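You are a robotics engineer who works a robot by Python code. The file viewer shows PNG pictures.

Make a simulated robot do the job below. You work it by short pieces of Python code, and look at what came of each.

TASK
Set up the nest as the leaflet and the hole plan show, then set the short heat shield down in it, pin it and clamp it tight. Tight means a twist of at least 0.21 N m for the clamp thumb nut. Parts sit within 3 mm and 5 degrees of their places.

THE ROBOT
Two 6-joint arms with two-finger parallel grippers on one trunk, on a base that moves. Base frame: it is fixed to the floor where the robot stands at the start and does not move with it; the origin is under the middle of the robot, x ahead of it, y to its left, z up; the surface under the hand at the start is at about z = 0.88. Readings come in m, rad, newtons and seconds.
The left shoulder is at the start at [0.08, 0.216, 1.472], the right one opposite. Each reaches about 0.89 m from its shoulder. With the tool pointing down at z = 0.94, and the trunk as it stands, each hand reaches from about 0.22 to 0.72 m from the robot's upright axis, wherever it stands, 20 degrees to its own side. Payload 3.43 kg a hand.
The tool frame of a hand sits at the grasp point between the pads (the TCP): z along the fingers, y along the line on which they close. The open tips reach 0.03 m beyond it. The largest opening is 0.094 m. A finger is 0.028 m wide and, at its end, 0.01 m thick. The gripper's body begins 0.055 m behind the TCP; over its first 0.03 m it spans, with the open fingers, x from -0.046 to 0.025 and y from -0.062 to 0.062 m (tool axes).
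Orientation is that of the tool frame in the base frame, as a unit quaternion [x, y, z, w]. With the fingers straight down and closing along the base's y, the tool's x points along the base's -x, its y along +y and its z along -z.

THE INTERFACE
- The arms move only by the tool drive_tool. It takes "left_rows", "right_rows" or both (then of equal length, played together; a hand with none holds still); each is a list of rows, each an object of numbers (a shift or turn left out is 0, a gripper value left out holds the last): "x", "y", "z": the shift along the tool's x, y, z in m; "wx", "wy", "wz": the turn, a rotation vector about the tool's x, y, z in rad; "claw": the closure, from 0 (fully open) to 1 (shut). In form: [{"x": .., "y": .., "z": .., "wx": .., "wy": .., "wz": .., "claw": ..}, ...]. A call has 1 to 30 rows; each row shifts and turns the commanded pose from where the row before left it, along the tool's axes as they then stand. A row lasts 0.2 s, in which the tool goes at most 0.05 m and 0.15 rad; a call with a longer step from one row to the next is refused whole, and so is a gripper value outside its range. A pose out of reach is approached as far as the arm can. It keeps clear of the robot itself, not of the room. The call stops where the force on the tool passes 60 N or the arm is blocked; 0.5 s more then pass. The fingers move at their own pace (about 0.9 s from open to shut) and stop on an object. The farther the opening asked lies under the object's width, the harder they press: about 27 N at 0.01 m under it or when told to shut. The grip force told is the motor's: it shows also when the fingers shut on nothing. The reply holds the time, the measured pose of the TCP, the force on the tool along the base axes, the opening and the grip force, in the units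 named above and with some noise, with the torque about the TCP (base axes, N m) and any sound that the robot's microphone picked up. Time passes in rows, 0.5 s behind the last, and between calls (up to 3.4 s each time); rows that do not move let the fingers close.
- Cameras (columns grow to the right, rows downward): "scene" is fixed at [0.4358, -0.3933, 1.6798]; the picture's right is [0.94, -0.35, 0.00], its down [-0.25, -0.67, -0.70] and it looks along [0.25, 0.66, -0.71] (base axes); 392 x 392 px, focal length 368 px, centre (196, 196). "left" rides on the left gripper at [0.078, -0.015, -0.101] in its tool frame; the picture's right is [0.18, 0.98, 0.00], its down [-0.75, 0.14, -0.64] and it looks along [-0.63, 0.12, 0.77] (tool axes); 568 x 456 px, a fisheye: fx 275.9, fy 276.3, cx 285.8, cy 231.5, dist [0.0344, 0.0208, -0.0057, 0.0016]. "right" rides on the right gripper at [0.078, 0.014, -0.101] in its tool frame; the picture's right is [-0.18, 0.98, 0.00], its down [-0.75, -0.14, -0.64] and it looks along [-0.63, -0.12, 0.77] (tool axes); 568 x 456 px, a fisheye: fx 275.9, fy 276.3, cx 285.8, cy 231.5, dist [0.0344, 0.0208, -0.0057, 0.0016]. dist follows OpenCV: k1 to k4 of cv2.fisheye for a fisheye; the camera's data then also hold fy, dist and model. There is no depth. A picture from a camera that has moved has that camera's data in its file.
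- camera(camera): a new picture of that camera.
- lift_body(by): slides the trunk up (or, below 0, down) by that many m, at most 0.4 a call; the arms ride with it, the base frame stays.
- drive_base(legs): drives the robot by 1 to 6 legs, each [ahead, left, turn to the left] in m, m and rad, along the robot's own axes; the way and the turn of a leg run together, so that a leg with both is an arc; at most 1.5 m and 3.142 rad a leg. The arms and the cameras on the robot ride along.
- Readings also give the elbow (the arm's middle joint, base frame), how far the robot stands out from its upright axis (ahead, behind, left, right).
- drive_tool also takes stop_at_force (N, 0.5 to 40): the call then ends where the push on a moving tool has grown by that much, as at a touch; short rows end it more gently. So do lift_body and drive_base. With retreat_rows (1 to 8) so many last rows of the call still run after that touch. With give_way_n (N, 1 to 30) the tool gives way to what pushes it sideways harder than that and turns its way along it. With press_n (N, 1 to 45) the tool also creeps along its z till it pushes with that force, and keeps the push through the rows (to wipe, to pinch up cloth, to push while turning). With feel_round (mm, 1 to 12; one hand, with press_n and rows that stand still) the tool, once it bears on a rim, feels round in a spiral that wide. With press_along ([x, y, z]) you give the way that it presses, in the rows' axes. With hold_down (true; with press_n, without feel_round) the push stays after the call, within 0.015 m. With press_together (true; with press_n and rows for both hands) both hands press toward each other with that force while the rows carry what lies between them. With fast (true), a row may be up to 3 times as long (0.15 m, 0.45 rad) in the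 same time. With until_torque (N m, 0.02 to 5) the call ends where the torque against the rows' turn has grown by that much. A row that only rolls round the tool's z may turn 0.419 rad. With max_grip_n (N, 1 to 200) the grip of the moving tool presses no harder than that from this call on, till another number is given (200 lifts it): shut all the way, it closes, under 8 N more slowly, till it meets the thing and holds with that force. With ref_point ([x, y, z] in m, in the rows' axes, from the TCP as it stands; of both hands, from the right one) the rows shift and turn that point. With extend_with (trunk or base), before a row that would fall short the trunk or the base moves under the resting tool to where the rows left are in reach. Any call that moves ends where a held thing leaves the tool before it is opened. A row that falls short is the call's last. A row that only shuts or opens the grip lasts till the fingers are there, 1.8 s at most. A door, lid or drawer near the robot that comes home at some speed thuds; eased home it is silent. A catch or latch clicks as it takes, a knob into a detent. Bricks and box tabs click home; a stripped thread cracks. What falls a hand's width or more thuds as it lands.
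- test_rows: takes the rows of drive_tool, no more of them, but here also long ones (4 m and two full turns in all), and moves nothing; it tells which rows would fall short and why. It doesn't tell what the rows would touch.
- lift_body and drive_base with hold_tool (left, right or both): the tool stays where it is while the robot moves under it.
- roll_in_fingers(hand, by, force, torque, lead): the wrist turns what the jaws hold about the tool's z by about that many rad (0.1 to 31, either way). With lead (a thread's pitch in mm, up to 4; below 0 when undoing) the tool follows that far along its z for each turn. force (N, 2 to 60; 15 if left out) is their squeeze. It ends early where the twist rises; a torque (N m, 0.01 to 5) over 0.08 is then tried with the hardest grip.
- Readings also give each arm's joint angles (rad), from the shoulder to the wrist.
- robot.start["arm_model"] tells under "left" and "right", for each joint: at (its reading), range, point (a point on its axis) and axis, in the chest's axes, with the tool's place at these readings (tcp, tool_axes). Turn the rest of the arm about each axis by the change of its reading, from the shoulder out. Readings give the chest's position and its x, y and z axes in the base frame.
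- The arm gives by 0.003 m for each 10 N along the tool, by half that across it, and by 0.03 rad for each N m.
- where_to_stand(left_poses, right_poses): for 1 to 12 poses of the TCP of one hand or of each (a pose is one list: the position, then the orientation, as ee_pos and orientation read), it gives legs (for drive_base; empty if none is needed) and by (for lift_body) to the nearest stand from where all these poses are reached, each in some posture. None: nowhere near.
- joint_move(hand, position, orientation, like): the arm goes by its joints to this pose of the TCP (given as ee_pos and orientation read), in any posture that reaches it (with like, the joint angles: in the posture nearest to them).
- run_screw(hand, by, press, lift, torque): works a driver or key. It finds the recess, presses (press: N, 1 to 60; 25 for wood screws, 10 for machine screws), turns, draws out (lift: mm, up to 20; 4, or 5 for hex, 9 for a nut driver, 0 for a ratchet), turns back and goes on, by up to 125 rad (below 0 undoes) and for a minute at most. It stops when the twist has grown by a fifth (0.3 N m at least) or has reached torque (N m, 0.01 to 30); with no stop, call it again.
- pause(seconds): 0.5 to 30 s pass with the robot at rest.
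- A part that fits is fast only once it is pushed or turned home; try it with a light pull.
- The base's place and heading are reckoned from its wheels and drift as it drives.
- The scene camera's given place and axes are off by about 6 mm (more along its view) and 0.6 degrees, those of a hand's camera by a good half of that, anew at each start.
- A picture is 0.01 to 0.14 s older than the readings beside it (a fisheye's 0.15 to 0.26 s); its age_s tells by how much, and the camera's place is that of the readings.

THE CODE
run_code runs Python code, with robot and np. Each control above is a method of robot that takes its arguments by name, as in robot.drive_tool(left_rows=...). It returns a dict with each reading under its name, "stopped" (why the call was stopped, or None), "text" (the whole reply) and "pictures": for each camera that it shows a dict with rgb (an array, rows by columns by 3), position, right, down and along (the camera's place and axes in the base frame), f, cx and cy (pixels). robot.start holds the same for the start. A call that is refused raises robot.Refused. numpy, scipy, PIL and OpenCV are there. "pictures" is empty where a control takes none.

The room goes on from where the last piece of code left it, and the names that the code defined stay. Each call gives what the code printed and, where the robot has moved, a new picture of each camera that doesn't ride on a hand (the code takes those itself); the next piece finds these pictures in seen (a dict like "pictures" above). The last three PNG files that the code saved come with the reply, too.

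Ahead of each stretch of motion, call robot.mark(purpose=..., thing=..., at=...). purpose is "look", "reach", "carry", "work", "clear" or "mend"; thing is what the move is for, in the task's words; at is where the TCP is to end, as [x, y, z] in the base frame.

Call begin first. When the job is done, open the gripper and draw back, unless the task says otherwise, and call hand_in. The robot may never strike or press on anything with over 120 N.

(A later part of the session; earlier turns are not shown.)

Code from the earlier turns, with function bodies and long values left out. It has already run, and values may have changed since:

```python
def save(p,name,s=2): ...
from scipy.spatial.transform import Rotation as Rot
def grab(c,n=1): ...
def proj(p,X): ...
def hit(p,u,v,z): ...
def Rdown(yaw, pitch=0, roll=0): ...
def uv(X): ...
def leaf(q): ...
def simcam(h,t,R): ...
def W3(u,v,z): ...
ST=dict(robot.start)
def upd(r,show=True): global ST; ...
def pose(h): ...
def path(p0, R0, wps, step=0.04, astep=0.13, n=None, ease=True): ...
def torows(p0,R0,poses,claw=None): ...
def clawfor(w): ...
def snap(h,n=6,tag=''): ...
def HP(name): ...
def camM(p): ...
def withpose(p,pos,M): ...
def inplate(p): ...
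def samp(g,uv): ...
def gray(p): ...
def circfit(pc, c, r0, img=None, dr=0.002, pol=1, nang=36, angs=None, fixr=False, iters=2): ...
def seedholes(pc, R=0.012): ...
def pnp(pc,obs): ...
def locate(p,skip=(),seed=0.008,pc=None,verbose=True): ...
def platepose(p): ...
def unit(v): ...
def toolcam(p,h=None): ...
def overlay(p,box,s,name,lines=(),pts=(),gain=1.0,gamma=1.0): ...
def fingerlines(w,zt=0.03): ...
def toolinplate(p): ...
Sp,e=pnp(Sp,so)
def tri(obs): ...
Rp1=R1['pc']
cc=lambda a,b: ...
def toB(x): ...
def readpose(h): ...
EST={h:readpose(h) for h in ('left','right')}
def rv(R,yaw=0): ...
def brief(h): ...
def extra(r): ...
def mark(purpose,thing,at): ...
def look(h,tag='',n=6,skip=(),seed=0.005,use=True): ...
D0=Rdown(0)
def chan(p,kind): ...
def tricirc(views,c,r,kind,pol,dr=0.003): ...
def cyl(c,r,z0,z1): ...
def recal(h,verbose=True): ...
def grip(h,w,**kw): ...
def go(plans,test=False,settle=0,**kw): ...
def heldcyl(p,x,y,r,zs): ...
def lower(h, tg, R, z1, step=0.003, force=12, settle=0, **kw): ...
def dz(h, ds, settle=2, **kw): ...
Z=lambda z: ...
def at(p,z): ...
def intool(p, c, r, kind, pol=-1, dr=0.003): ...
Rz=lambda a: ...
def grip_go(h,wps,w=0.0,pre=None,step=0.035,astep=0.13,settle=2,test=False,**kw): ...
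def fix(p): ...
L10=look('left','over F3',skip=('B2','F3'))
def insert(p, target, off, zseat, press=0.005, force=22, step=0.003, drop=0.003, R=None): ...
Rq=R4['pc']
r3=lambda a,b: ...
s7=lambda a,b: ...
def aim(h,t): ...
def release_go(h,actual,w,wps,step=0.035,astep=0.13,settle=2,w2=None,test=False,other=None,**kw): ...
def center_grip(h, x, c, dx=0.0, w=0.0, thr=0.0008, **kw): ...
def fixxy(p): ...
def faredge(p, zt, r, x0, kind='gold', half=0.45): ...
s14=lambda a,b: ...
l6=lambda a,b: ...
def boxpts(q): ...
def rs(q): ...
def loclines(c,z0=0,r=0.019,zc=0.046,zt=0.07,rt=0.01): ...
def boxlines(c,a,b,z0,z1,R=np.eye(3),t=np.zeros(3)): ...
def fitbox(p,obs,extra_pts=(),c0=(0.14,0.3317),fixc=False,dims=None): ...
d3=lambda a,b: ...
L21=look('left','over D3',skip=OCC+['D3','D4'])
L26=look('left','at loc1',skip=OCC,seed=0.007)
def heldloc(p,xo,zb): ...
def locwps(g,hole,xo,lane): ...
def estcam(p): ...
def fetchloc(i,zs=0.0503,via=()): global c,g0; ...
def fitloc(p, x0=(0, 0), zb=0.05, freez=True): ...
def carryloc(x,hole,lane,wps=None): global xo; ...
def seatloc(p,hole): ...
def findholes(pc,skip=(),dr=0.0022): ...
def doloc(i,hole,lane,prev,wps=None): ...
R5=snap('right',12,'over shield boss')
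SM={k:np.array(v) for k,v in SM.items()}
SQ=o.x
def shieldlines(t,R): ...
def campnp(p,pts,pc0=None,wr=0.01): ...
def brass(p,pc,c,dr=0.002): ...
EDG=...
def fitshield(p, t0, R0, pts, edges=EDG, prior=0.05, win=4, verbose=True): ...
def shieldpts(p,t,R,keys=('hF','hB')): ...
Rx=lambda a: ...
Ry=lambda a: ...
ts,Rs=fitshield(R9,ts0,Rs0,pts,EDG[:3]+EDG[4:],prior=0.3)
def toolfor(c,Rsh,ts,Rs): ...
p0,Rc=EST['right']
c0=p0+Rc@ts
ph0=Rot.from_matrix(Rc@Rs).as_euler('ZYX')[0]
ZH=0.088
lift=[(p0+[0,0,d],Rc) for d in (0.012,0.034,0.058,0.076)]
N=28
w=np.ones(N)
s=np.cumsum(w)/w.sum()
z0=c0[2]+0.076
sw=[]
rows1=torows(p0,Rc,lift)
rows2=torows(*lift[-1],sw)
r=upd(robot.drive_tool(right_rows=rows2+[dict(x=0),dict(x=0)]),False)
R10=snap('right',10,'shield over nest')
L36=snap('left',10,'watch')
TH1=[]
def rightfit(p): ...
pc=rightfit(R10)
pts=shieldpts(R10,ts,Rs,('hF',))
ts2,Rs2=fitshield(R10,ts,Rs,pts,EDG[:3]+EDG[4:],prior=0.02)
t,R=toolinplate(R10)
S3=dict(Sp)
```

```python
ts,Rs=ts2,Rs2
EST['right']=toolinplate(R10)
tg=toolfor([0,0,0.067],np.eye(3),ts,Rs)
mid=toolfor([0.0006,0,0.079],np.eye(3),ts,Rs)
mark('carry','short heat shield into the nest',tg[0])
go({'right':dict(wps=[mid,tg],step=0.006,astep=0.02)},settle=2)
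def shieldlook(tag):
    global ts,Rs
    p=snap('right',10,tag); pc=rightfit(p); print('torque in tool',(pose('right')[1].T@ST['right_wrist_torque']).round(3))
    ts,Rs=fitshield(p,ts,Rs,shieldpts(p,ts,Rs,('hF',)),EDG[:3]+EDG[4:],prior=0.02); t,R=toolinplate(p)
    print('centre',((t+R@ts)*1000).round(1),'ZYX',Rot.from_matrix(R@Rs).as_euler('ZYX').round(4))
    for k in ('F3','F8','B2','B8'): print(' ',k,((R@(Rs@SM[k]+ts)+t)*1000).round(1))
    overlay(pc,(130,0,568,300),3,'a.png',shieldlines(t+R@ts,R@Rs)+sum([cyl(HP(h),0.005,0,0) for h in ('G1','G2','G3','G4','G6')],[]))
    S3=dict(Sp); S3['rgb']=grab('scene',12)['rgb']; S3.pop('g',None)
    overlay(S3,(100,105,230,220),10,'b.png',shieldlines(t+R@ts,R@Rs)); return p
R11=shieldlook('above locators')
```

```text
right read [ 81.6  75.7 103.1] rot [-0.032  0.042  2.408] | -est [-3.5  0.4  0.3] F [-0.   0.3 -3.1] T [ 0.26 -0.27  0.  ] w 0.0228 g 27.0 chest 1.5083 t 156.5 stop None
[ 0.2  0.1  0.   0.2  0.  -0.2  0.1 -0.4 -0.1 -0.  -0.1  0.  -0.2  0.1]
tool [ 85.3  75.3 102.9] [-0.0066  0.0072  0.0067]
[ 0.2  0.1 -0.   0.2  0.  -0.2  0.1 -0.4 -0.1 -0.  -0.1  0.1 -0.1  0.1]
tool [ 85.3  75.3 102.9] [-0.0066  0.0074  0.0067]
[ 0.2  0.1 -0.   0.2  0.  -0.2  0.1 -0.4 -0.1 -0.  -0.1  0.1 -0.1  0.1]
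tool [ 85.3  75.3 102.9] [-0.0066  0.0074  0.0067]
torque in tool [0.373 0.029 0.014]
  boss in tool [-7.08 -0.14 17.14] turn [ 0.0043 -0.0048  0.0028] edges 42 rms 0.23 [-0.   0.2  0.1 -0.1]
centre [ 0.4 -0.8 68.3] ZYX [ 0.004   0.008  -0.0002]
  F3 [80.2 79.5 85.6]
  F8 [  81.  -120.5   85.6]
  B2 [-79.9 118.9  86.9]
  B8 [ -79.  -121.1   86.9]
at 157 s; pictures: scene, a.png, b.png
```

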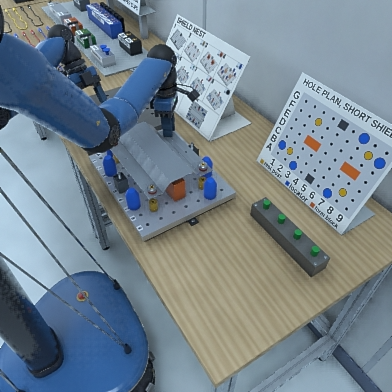

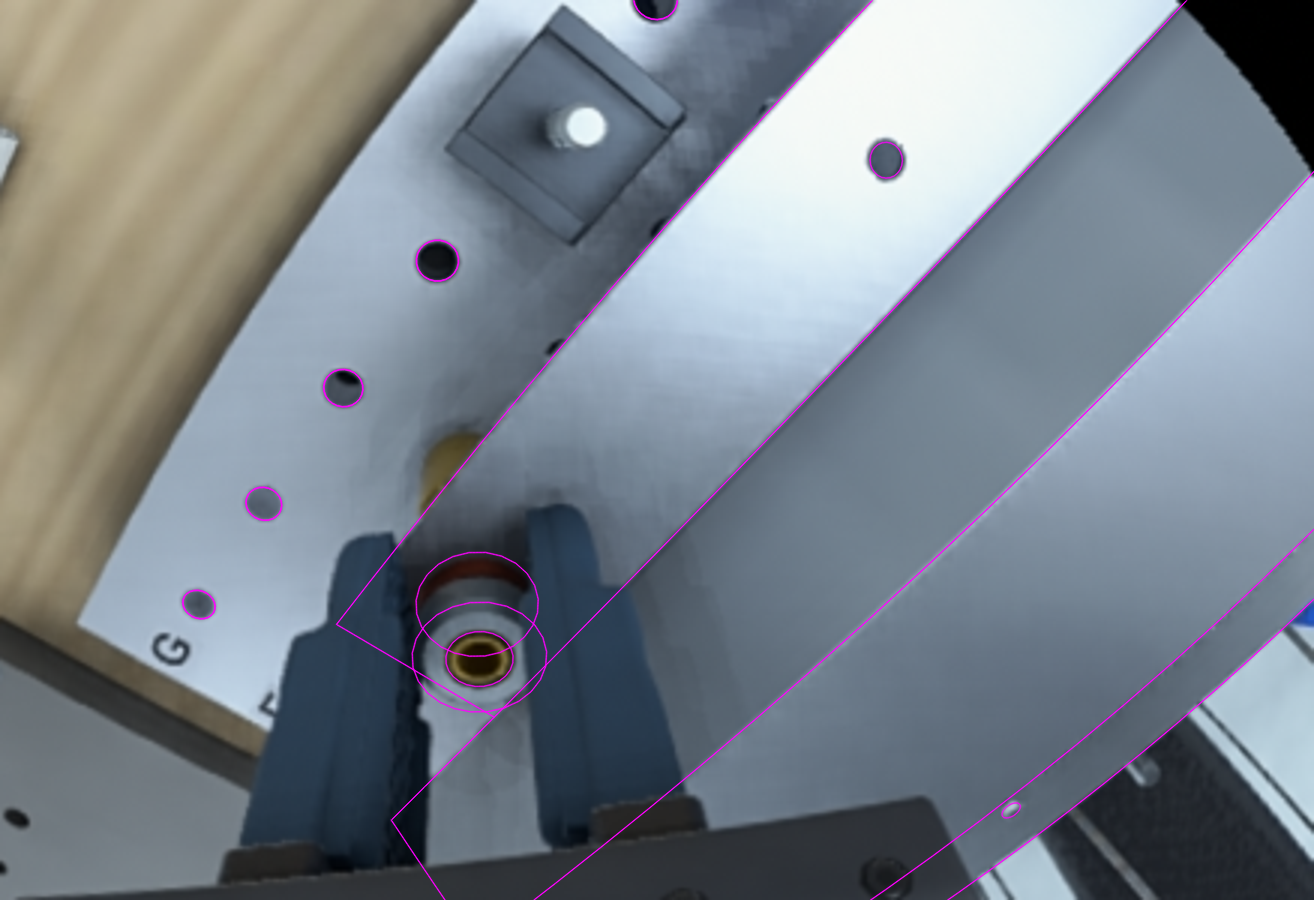

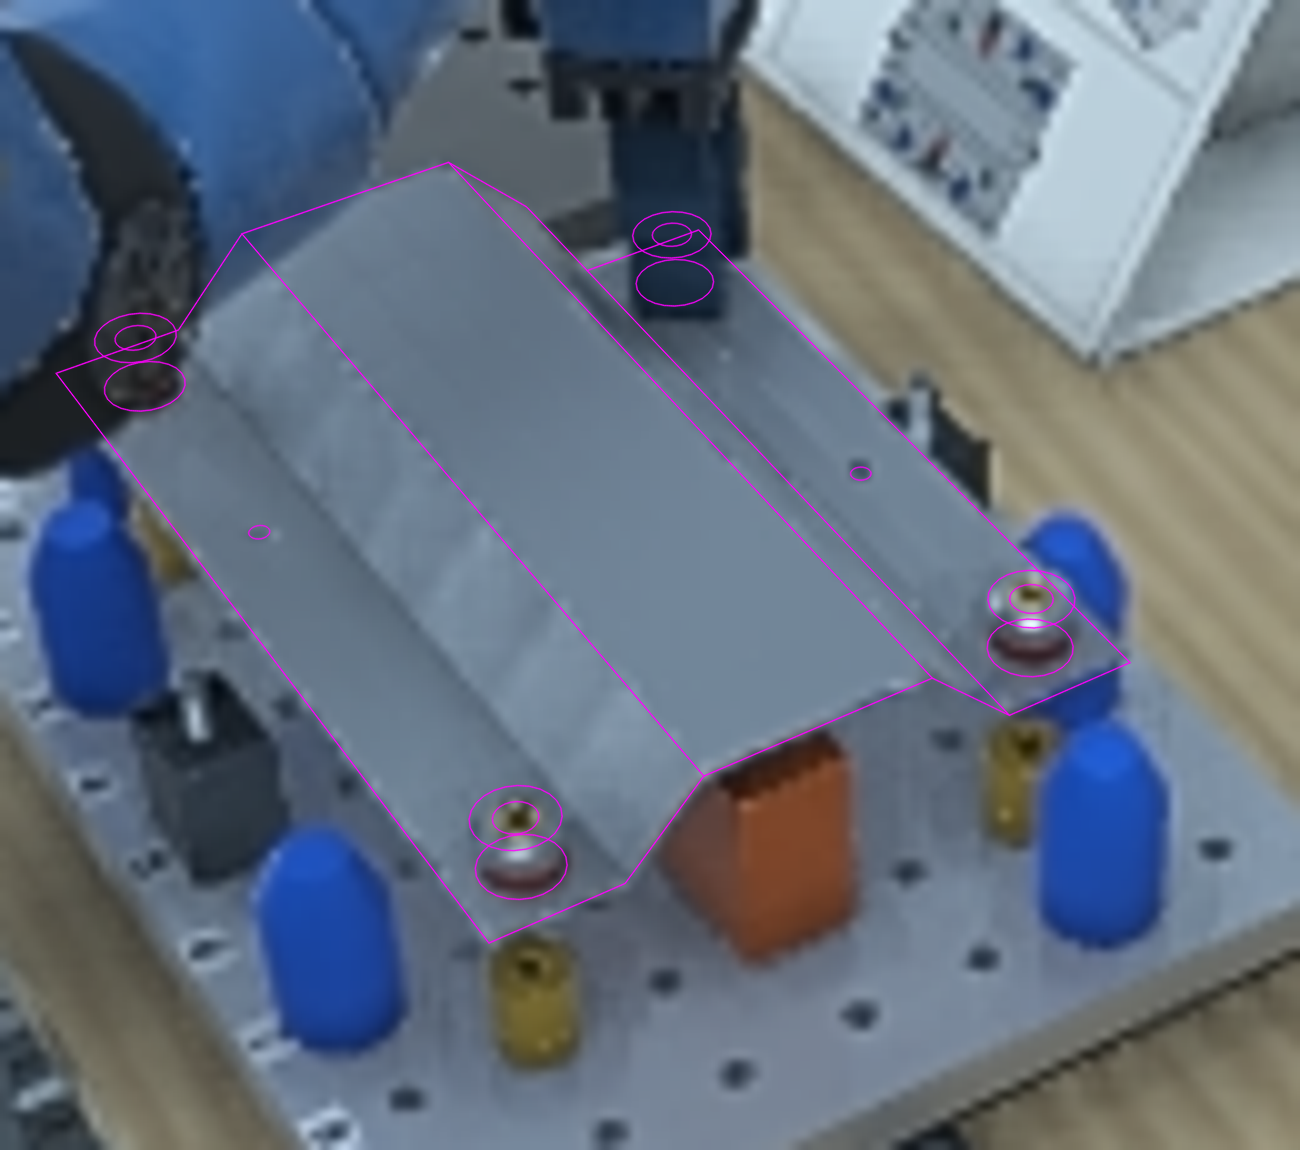

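```python
EST['right']=toolinplate(R11)
Rsh=Rot.from_euler('ZYX',[0.001,0.004,0]).as_matrix()
tg=toolfor([0,0,0.0435],Rsh,ts,Rs)
lower('right',tg[0],tg[1],EST['right'][0][2]-0.004,step=0.004,force=4,settle=2)
R12=shieldlook('between locators')
```

```text
right read [81.6 74.3 79. ] rot [-0.047  0.044  2.406] | -est [-3.3 -1.5  0.5] F [ 1.  -0.  -2.9] T [ 0.28 -0.26 -0.01] w 0.0228 g 26.9 chest 1.5083 t 158.5 stop None
[ 0.1  0.2  0.   0.1  0.1 -0.1  0.1 -0.4 -0.2 -0.  -0.1  0.1]
tool [84.9 76.  78.2] [-0.0044 -0.0051  0.0023]
[ 0.1  0.2 -0.   0.1  0.1 -0.1  0.2 -0.4 -0.2  0.  -0.1  0.1]
tool [84.9 76.  78.2] [-0.0042 -0.0053  0.0024]
[ 0.1  0.2 -0.   0.1  0.1 -0.1  0.2 -0.4 -0.2  0.  -0.1  0.1]
tool [84.9 76.  78.2] [-0.0042 -0.0053  0.0024]
torque in tool [0.38  0.001 0.028]
  boss in tool [-7.15 -0.16 17.25] turn [-0.0003 -0.003   0.002 ] edges 43 rms 0.21 [-0.   0.3  0.1 -0.2]
centre [ 0.1  0.1 42.9] ZYX [ 0.0014  0.0011 -0.0023]
  F3 [80.  80.2 60.6]
  F8 [  80.3 -119.8   61.1]
  B2 [-80.1 120.   60.7]
  B8 [ -79.7 -120.    61.3]
at 159 s; pictures: scene, a.png, b.png
```

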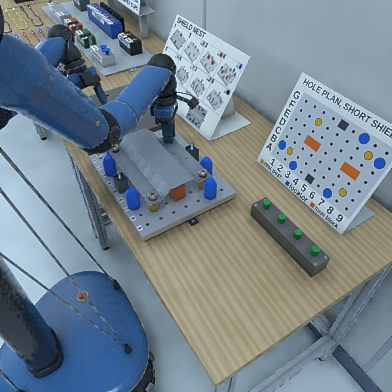

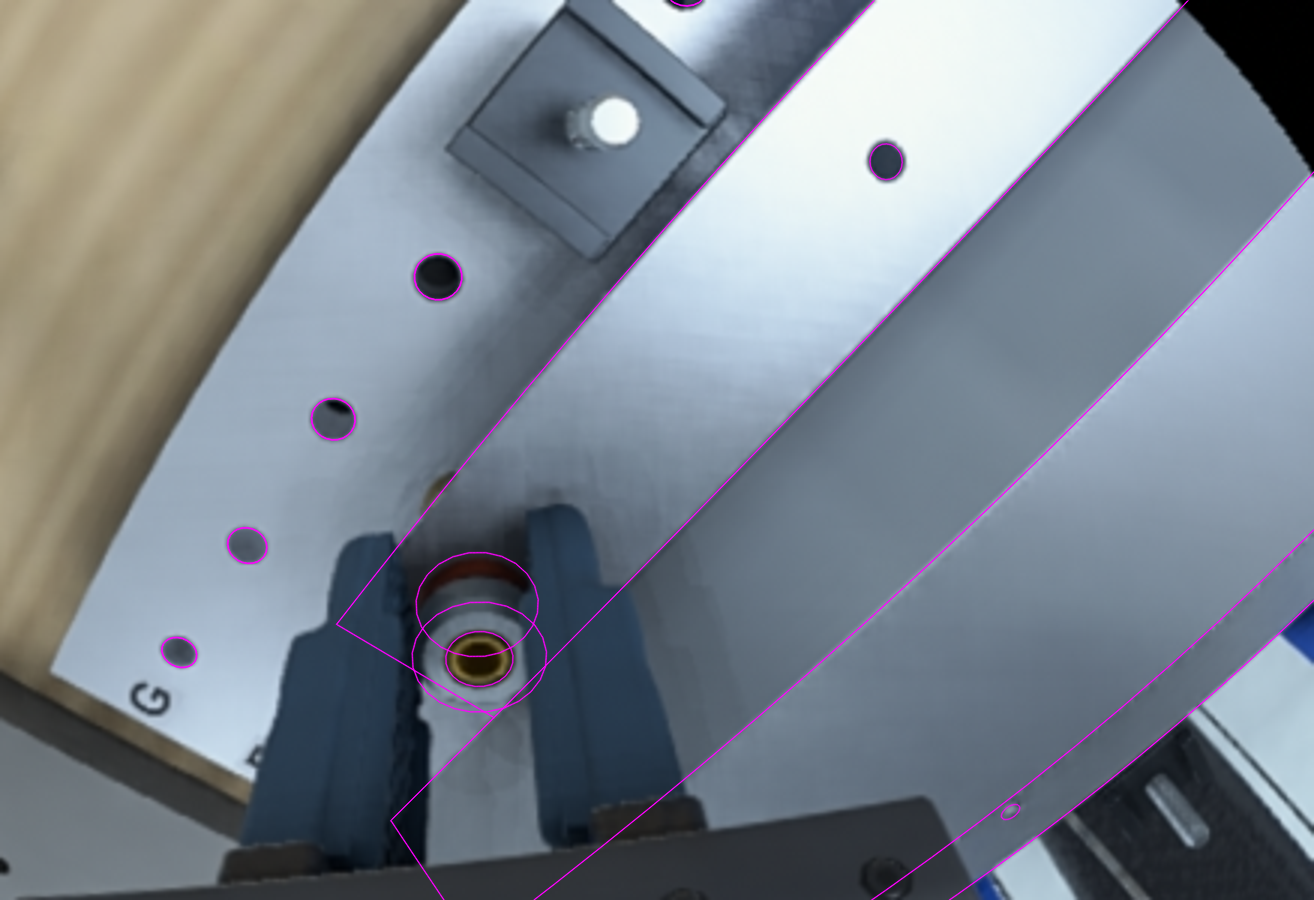

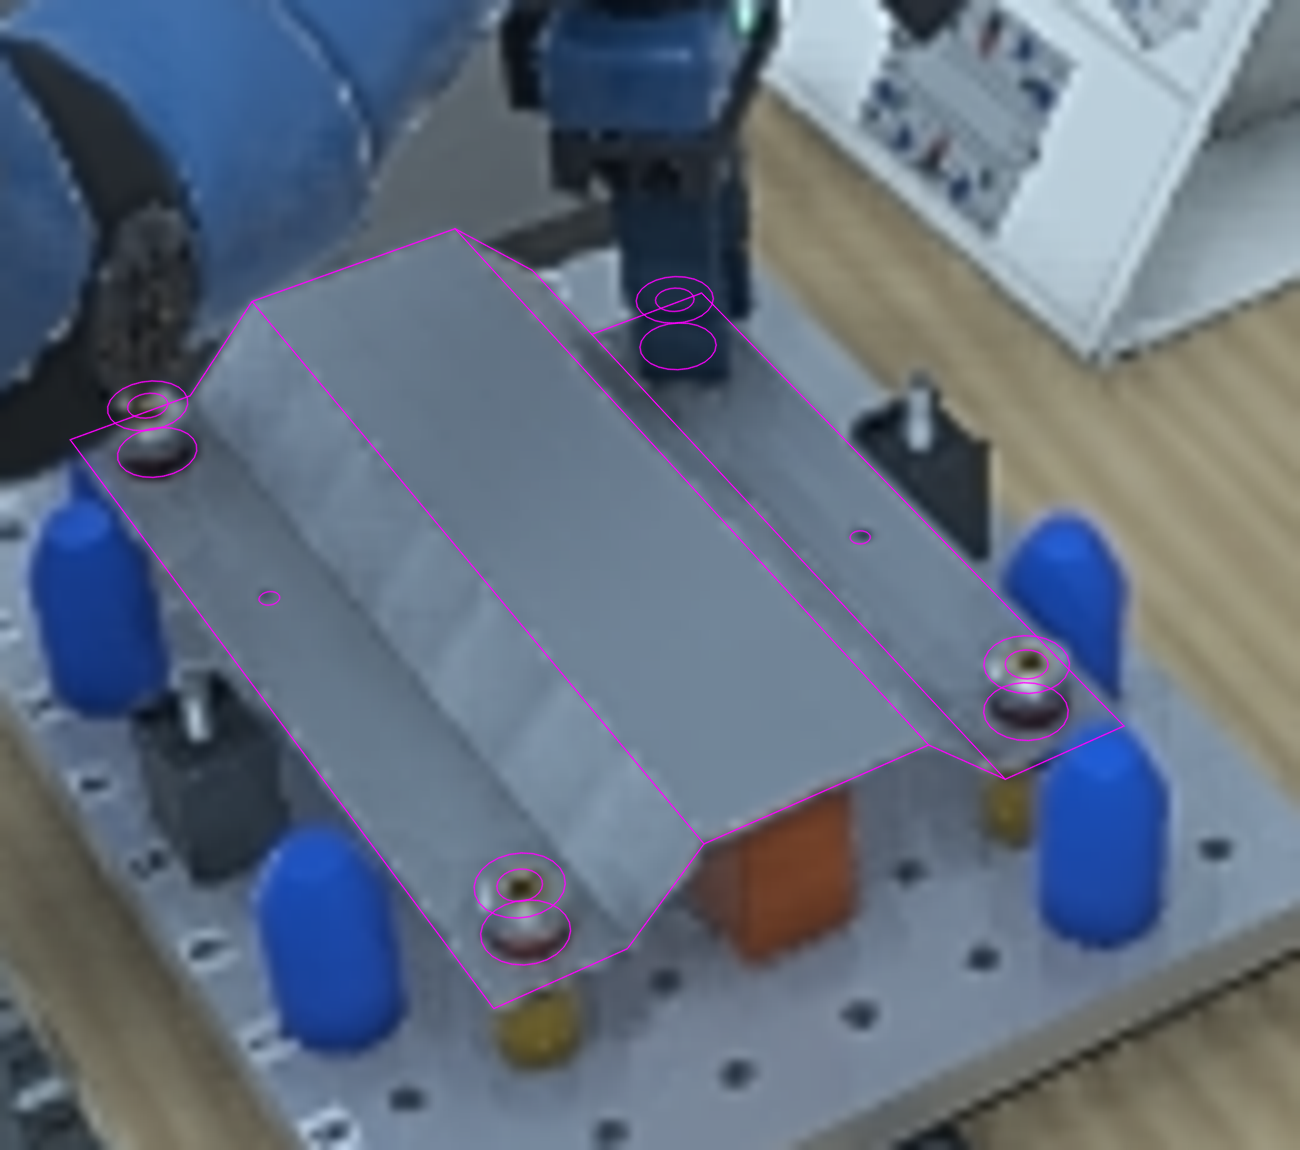

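```python
EST['right']=toolinplate(R12)
r=dz('right',[-0.0015,-0.0015,-0.0012,-0.001,-0.001],stop_at_force=5)
R13=shieldlook('set down')
```

```text
["stopped in row 4 (right hand): the force on the tool changed by as much as was asked; the commanded pose now lies on the row's line, as far along as the tool got"]
right read [81.3 75.2 77.7] rot [-0.047  0.044  2.406] | -est [-3.6 -0.8  5.7] F [ 1.3  0.4 -2. ] T [ 0.26 -0.26 -0.03] w 0.0228 g 27.2 chest 1.5083 t 159.9 stop stopped in row 4 (right hand): the force on the tool changed by as much as was asked; the commanded pose now lies on the row's line, as far along as the tool got
[ 0.   0.2  0.   0.1  0.  -0.1  0.2 -0.4 -0.1  0.  -0.1  0.1]
tool [84.5 76.2 76.2] [-0.0002  0.0013  0.0003]
[ 0.1  0.1  0.   0.1  0.1 -0.1  0.2 -0.4 -0.1  0.  -0.1  0.1]
tool [84.5 76.2 76.2] [-0.0001  0.0015  0.0002]
[ 0.1  0.1  0.   0.1  0.1 -0.1  0.2 -0.4 -0.1  0.  -0.1  0.1]
tool [84.5 76.2 76.2] [-0.0001  0.0016  0.0002]
torque in tool [0.367 0.019 0.047]
  boss in tool [-7.01 -0.19 17.17] turn [ 0.001  -0.0135  0.0073] edges 42 rms 0.29 [ 0.   0.3  0.2 -0.1]
centre [-1.   1.  41.1] ZYX [-0.0058  0.0117  0.0074]
  F3 [79.7 80.4 58.7]
  F8 [  78.5 -119.6   57.3]
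  B2 [-80.  121.3  60.9]
  B8 [ -81.4 -118.7   59.1]
at 160 s; pictures: scene, a.png, b.png
```

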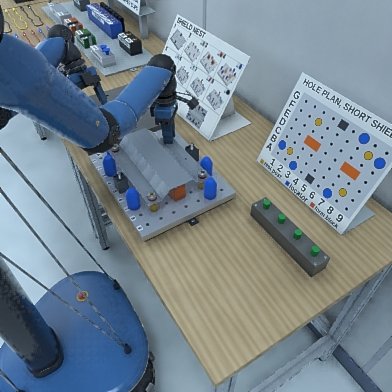

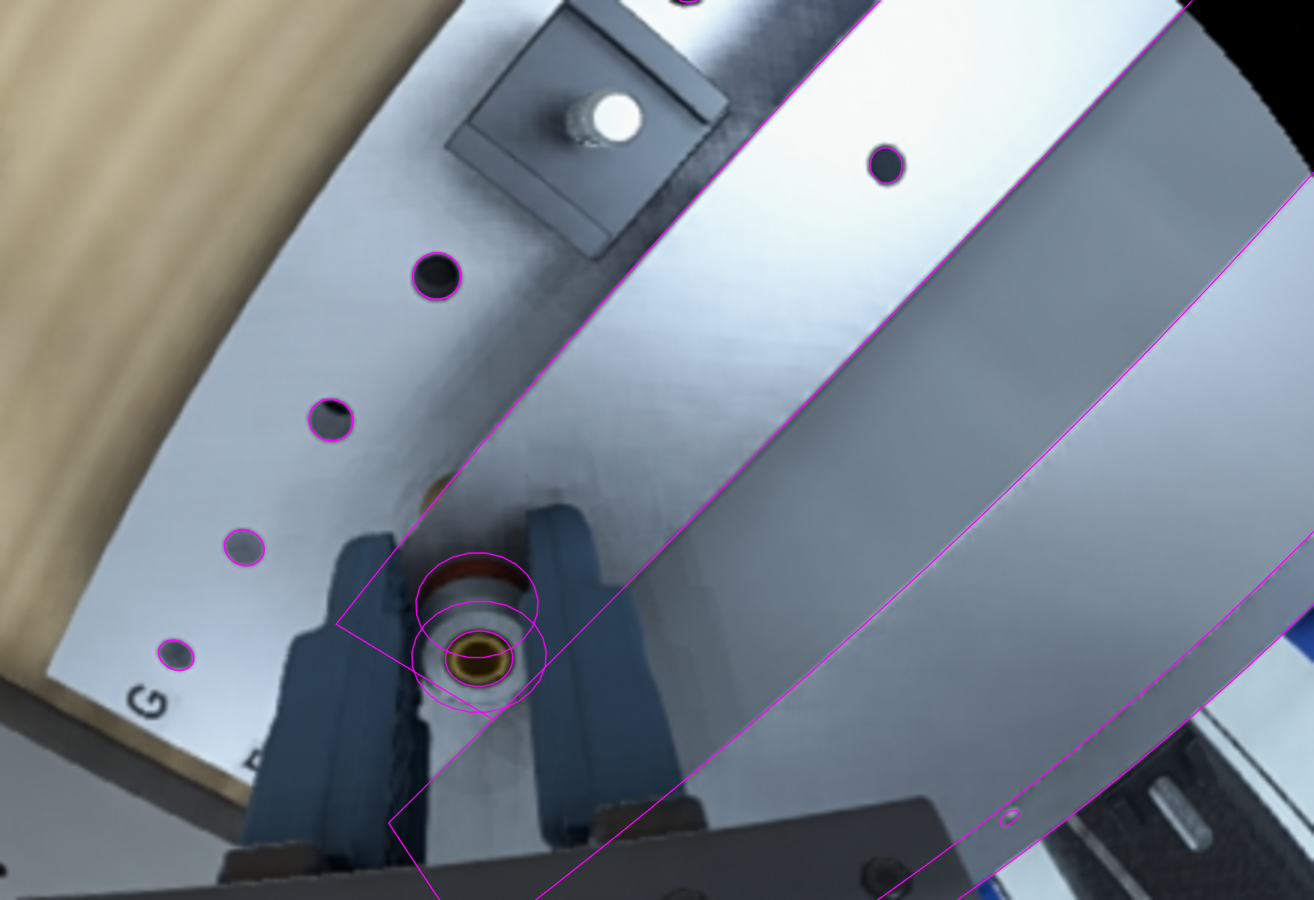

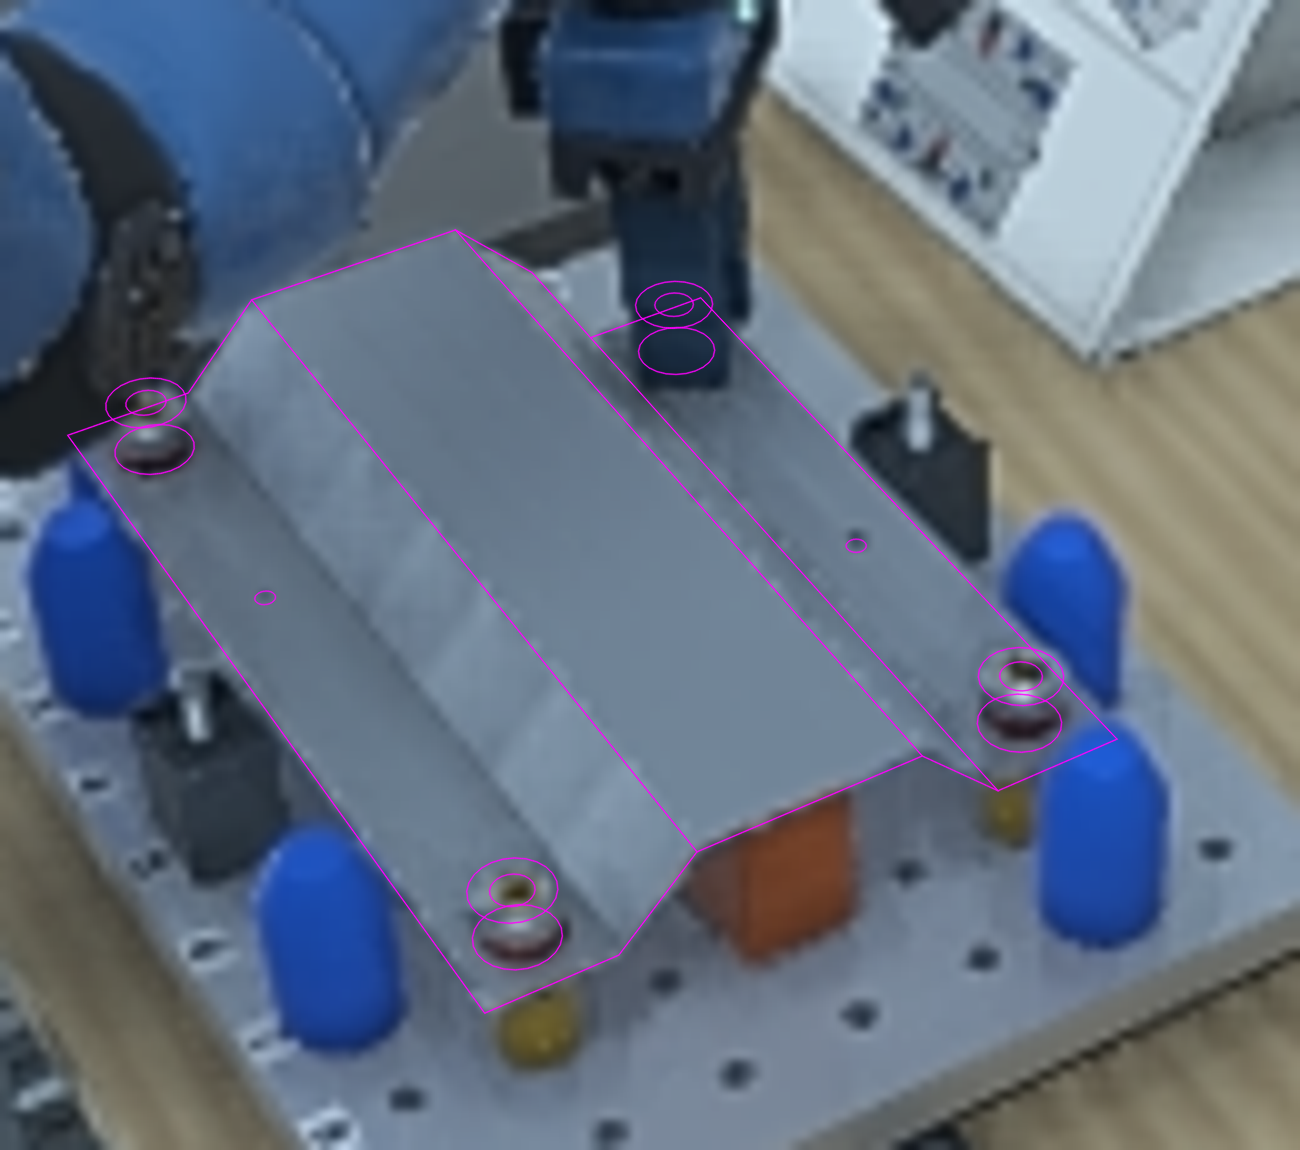

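```python
EST['right']=toolinplate(R13)
r=dz('right',[-0.001,-0.001],settle=3)
EDG2=EDG[:3]+[([-.1,.02,0],[-.1,-.03,0],1)]+EDG[5:]
ts,Rs=fitshield(R12,ts,Rs,shieldpts(R12,ts,Rs,('hF',)),EDG[:3]+EDG[4:],prior=0.02)
R14=shieldlook('resting')
```

```text
right read [80.8 75.2 77.7] rot [-0.047  0.044  2.408] | -est [-3.7 -1.   3.5] F [ 0.6 -0.   3.2] T [ 0.21 -0.25  0.01] w 0.0228 g 26.6 chest 1.5065 t 160.9 stop None
  boss in tool [-6.89 -0.14 16.93] turn [ 0.0027  0.0095 -0.0044] edges 42 rms 0.23 [ 0.   0.4  0.1 -0.2]
[ 0.1  0.2  0.   0.1  0.  -0.1  0.2 -0.4 -0.2  0.  -0.1  0.1]
tool [84.1 76.4 76.2] [-0.0002 -0.0028 -0.    ]
[ 0.1  0.2 -0.   0.1  0.1 -0.1  0.2 -0.4 -0.2  0.  -0.1  0.1]
tool [84.1 76.4 76.2] [-0.0005 -0.0026 -0.0001]
[ 0.1  0.2 -0.   0.1  0.1 -0.1  0.2 -0.4 -0.2  0.  -0.1  0.1]
tool [84.1 76.4 76.2] [-0.0005 -0.0026 -0.0001]
torque in tool [0.325 0.045 0.006]
  boss in tool [-6.98 -0.2  17.16] turn [-0.0024 -0.0108  0.0057] edges 43 rms 0.28 [-0.   0.3  0.2 -0.1]
centre [-1.4  1.3 41. ] ZYX [-0.0072  0.0098  0.0082]
  F3 [79.4 80.6 58.8]
  F8 [  77.9 -119.4   57.2]
  B2 [-80.3 121.7  60.7]
  B8 [ -82.  -118.3   58.8]
at 161 s; pictures: scene, a.png, b.png
```

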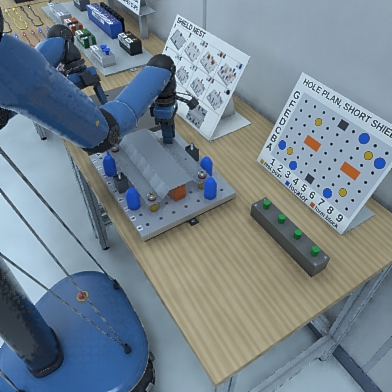

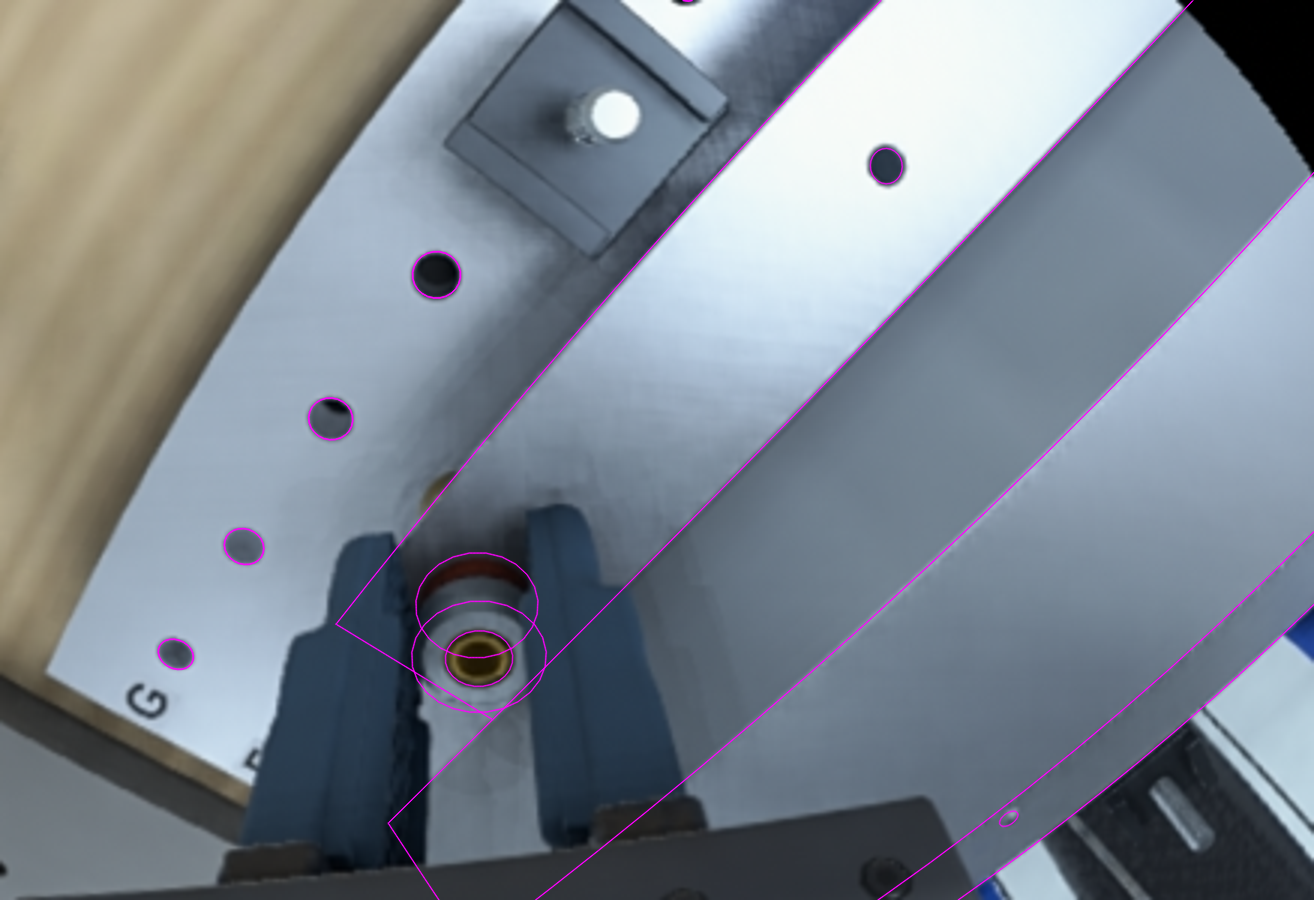

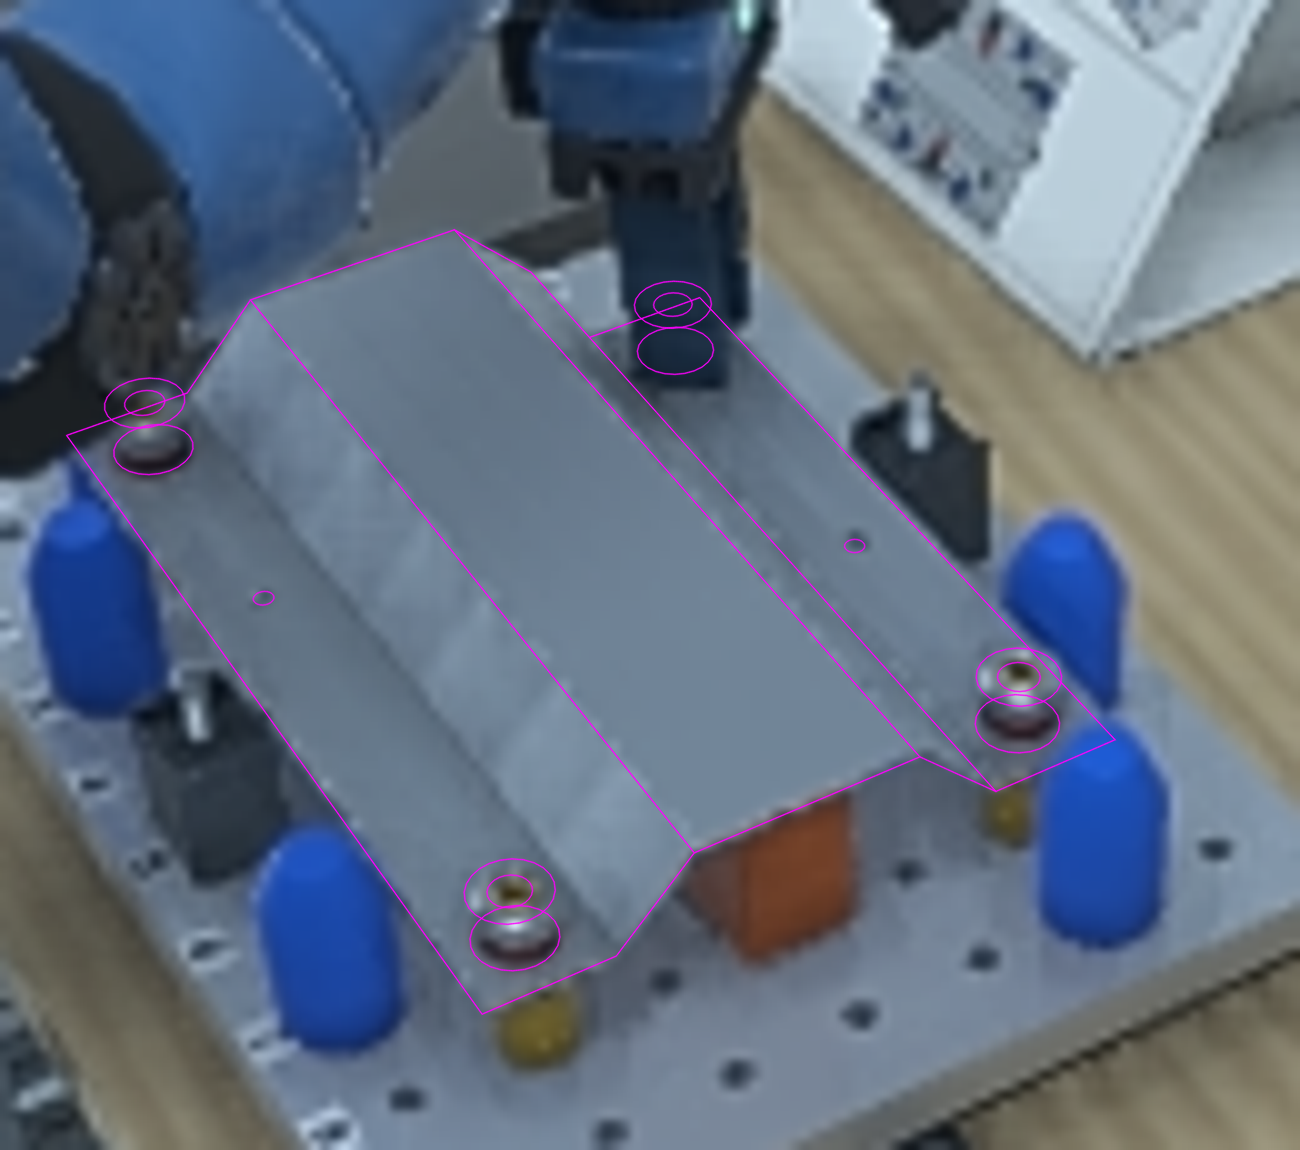

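```python
def scenecam(n=16):
    S=dict(Sp); S['rgb']=grab('scene',n)['rgb']; S.pop('g',None); return S
def scenebosses(S,guess,z):
    out={}
    for k,X in guess.items():
        q=proj(S,at(X,z))[0]; g=chan(S,'orange')
        for it in range(3):
            u,v=int(q[0]),int(q[1]); yy,xx=np.mgrid[v-4:v+5,u-4:u+5]+0.5; w=g[v-4:v+5,u-4:u+5]; m=np.hypot(xx-q[0],(yy-q[1])*1.3)<2.9
            w=np.clip(w+15,0,None)*m; q=np.array([(w*xx).sum(),(w*yy).sum()])/w.sum()
        out[k]=hit(S,q[0],q[1],z); print(' ',k,((out[k]-X)[:2]*1000).round(1))
    return out
print('start, as a check'); S1p=dict(Sp); scenebosses(S1p,{k:Rz(SQ[3])@SM[k]+SQ[:3] for k in ('F3','F8','B2','B8')},SQ[2]+0.018)
print('now'); scenebosses(scenecam(),{k:SM[k] for k in ('F8','B2','B8')},0.0588)
p,R=EST['right']; b=at(p+R@(Rs@SM['F3']+ts),p[2]); Rn=Rz(0.007)@R; pn=b+Rz(0.007)@(p-b)+[0.0005,-0.0004,0.0008]
r=upd(robot.drive_tool(right_rows=torows(p,R,[(pn,Rn)])+[dict(x=0)]*3),False); extra(r); EST['right']=(pn,Rn); brief('right')
print('after'); scenebosses(scenecam(),{k:SM[k] for k in ('F8','B2','B8')},0.0588)
R15=shieldlook('resting')
```

```text
start, as a check
  F3 [-0.8 -0.6]
  F8 [-0.  -0.4]
  B2 [-0.7 -1.3]
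  B8 [-0.3 -0.8]
now
  F8 [-2.  -0.4]
  B2 [-1.9  1.5]
  B8 [-1.2  0.1]
right read [80.8 75.1 77.7] rot [-0.047  0.044  2.408] | -est [-4.3 -0.8  2.7] F [0.3 1.4 1.2] T [ 0.3  -0.29 -0.01] w 0.0228 g 27.6 chest 1.5064 t 161.8 stop None
after
  F8 [-2.  -0.3]
  B2 [-2.5  4.9]
  B8 [-1.4 -0. ]
[ 0.1  0.2  0.   0.1  0.  -0.1  0.2 -0.4 -0.2  0.  -0.1  0.1]
tool [84.1 76.3 76.1] [ 0.0004 -0.0025 -0.0073]
[ 0.1  0.2  0.   0.1  0.1 -0.1  0.1 -0.4 -0.2 -0.  -0.1  0.1]
tool [84.1 76.3 76.2] [ 0.0003 -0.0022 -0.0074]
[ 0.1  0.2  0.   0.1  0.1 -0.1  0.1 -0.4 -0.2 -0.  -0.1  0.1]
tool [84.1 76.3 76.2] [ 0.0003 -0.0022 -0.0074]
torque in tool [0.421 0.012 0.03 ]
  boss in tool [-6.87 -0.2  17.03] turn [ 0.0013 -0.0016  0.0012] edges 43 rms 0.27 [ 0.   0.4  0.1 -0.1]
centre [-1.4  1.4 40.9] ZYX [-0.0086  0.0105  0.0109]
  F3 [79.5 80.5 58.9]
  F8 [  77.7 -119.5   56.7]
  B2 [-80.2 121.8  61. ]
  B8 [ -82.3 -118.1   58.4]
at 162 s; pictures: scene, a.png, b.png
```

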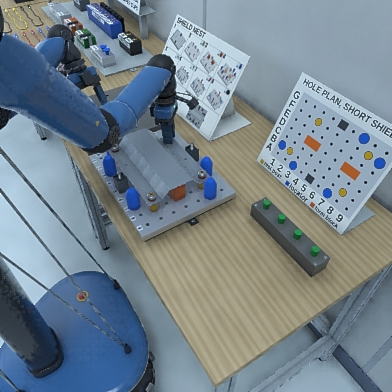

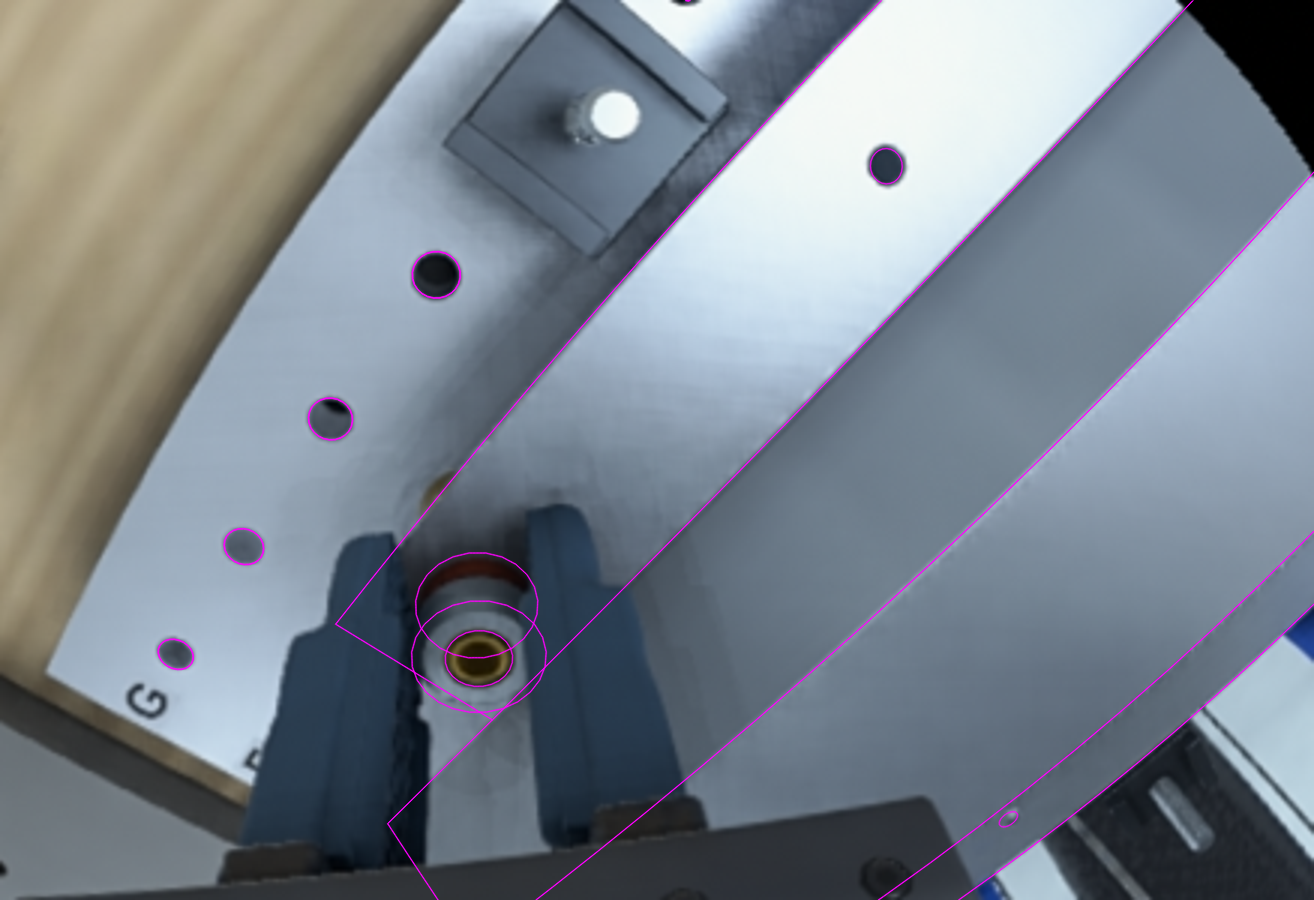

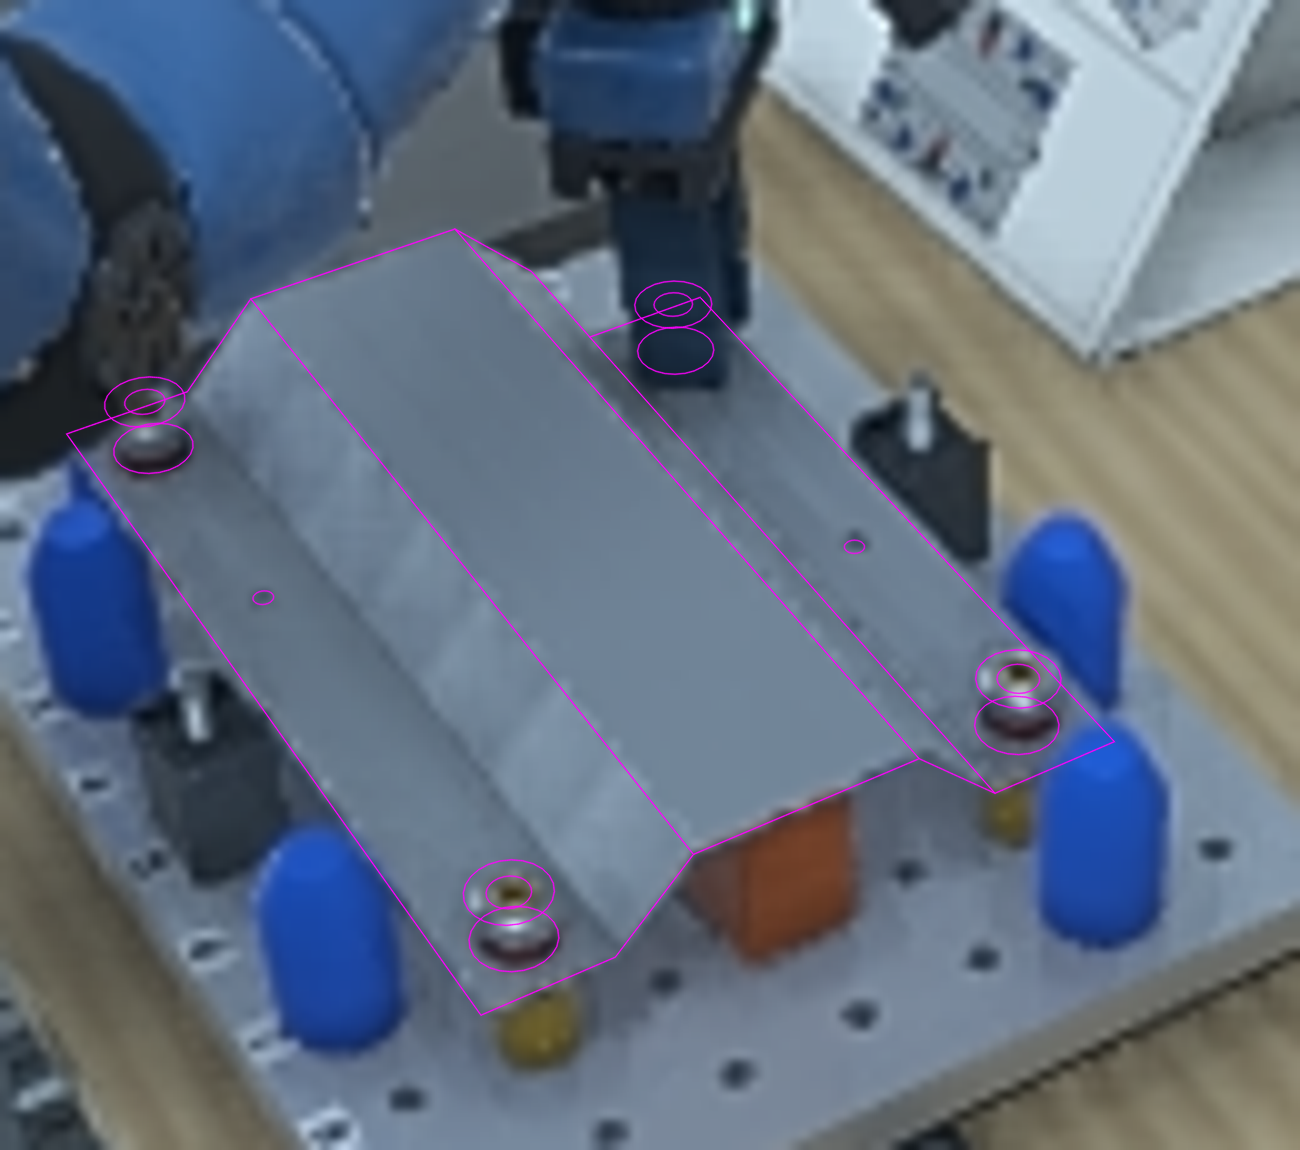

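```python
R5p=R5['pc']; R7p=None
r4=lambda a,b:(200+a/4,b/4)
for nm,o in dict(pin4=[(R5p,r4(1170,1167)),(Rq,r3(533,1257)),(Sp,s7(1018,478))],pin3=[(R5p,r4(1333,1026)),(Sp,s7(895,362))],rack=[(R5p,r4(968,1054)),(Rq,r3(505,1055)),(Sp,s7(990,680))],racktop=[(R5p,r4(1031,1162)),(Rq,r3(445,1163)),(Sp,s7(1018,607))]).items():
    X,e=tri(o); print(nm,(X*1000).round(1),e)
PINS=[np.array([0.1748,-0.2885-0.06*i,0.032]) for i in range(4)]
overlay(R5p,(440,180,568,305),9,'a.png',sum([cyl(c,0.008,0.012,0.032) for c in PINS[1:]],[]))
overlay(Rp1,(0,200,110,290),10,'b.png',sum([cyl(c,0.008,0.012,0.032) for c in PINS[:3]],[]))
RPIN=Rdown(0,0.2)
def pintool(top,R=None,dep=0.013):
    # TCP for a pin whose head's top is at `top`; the tips' middle is dep below it
    R=RPIN if R is None else R; return np.array(top)-[0,0,dep]-R@[0,0,0.03]+[0.001,0,0]
for tgt in (pintool(PINS[3]),pintool([-0.08,-0.12,0.135]),pintool([-0.08,0.12,0.135])):
    print(tgt,robot.test_rows(right_rows=torows(*EST['right'],[(tgt,RPIN)]))['text'])
```

```text
pin4 [ 174.6 -468.6   32.7] [array([-0.,  0.]), array([0.4, 1. ]), array([-0.4,  0.6])]
pin3 [ 174.9 -408.7   34.1] [array([0.2, 0. ]), array([0. , 0.1])]
rack [ 151.  -499.4  -31.4] [array([-0.7,  0.1]), array([0.4, 0.6]), array([-0.3,  0. ])]
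racktop [ 151.1 -498.1   13.9] [array([-1.4,  0.3]), array([0.6, 0.7]), array([-0.4, -0.2])]
[ 0.16983992 -0.4685      0.048402  ] every row is in reach
[-0.08496008 -0.12        0.151402  ] every row is in reach
[-0.08496008  0.12        0.151402  ] right hand would fall short: row 1 (row 1: the arm would meet the robot's body; short by 0.007 m and 0.087 rad; no clear posture reaches the last pose from here; it does with the base 0.0 m ahead and 0.1 to the left; it does with the tool turned by [0.14, 0.227, 0.035] rad about the base axes; with extend_with the robot looks for a place from which the rows are in reach)
at 162 s; pictures: scene, a.png, b.png
```

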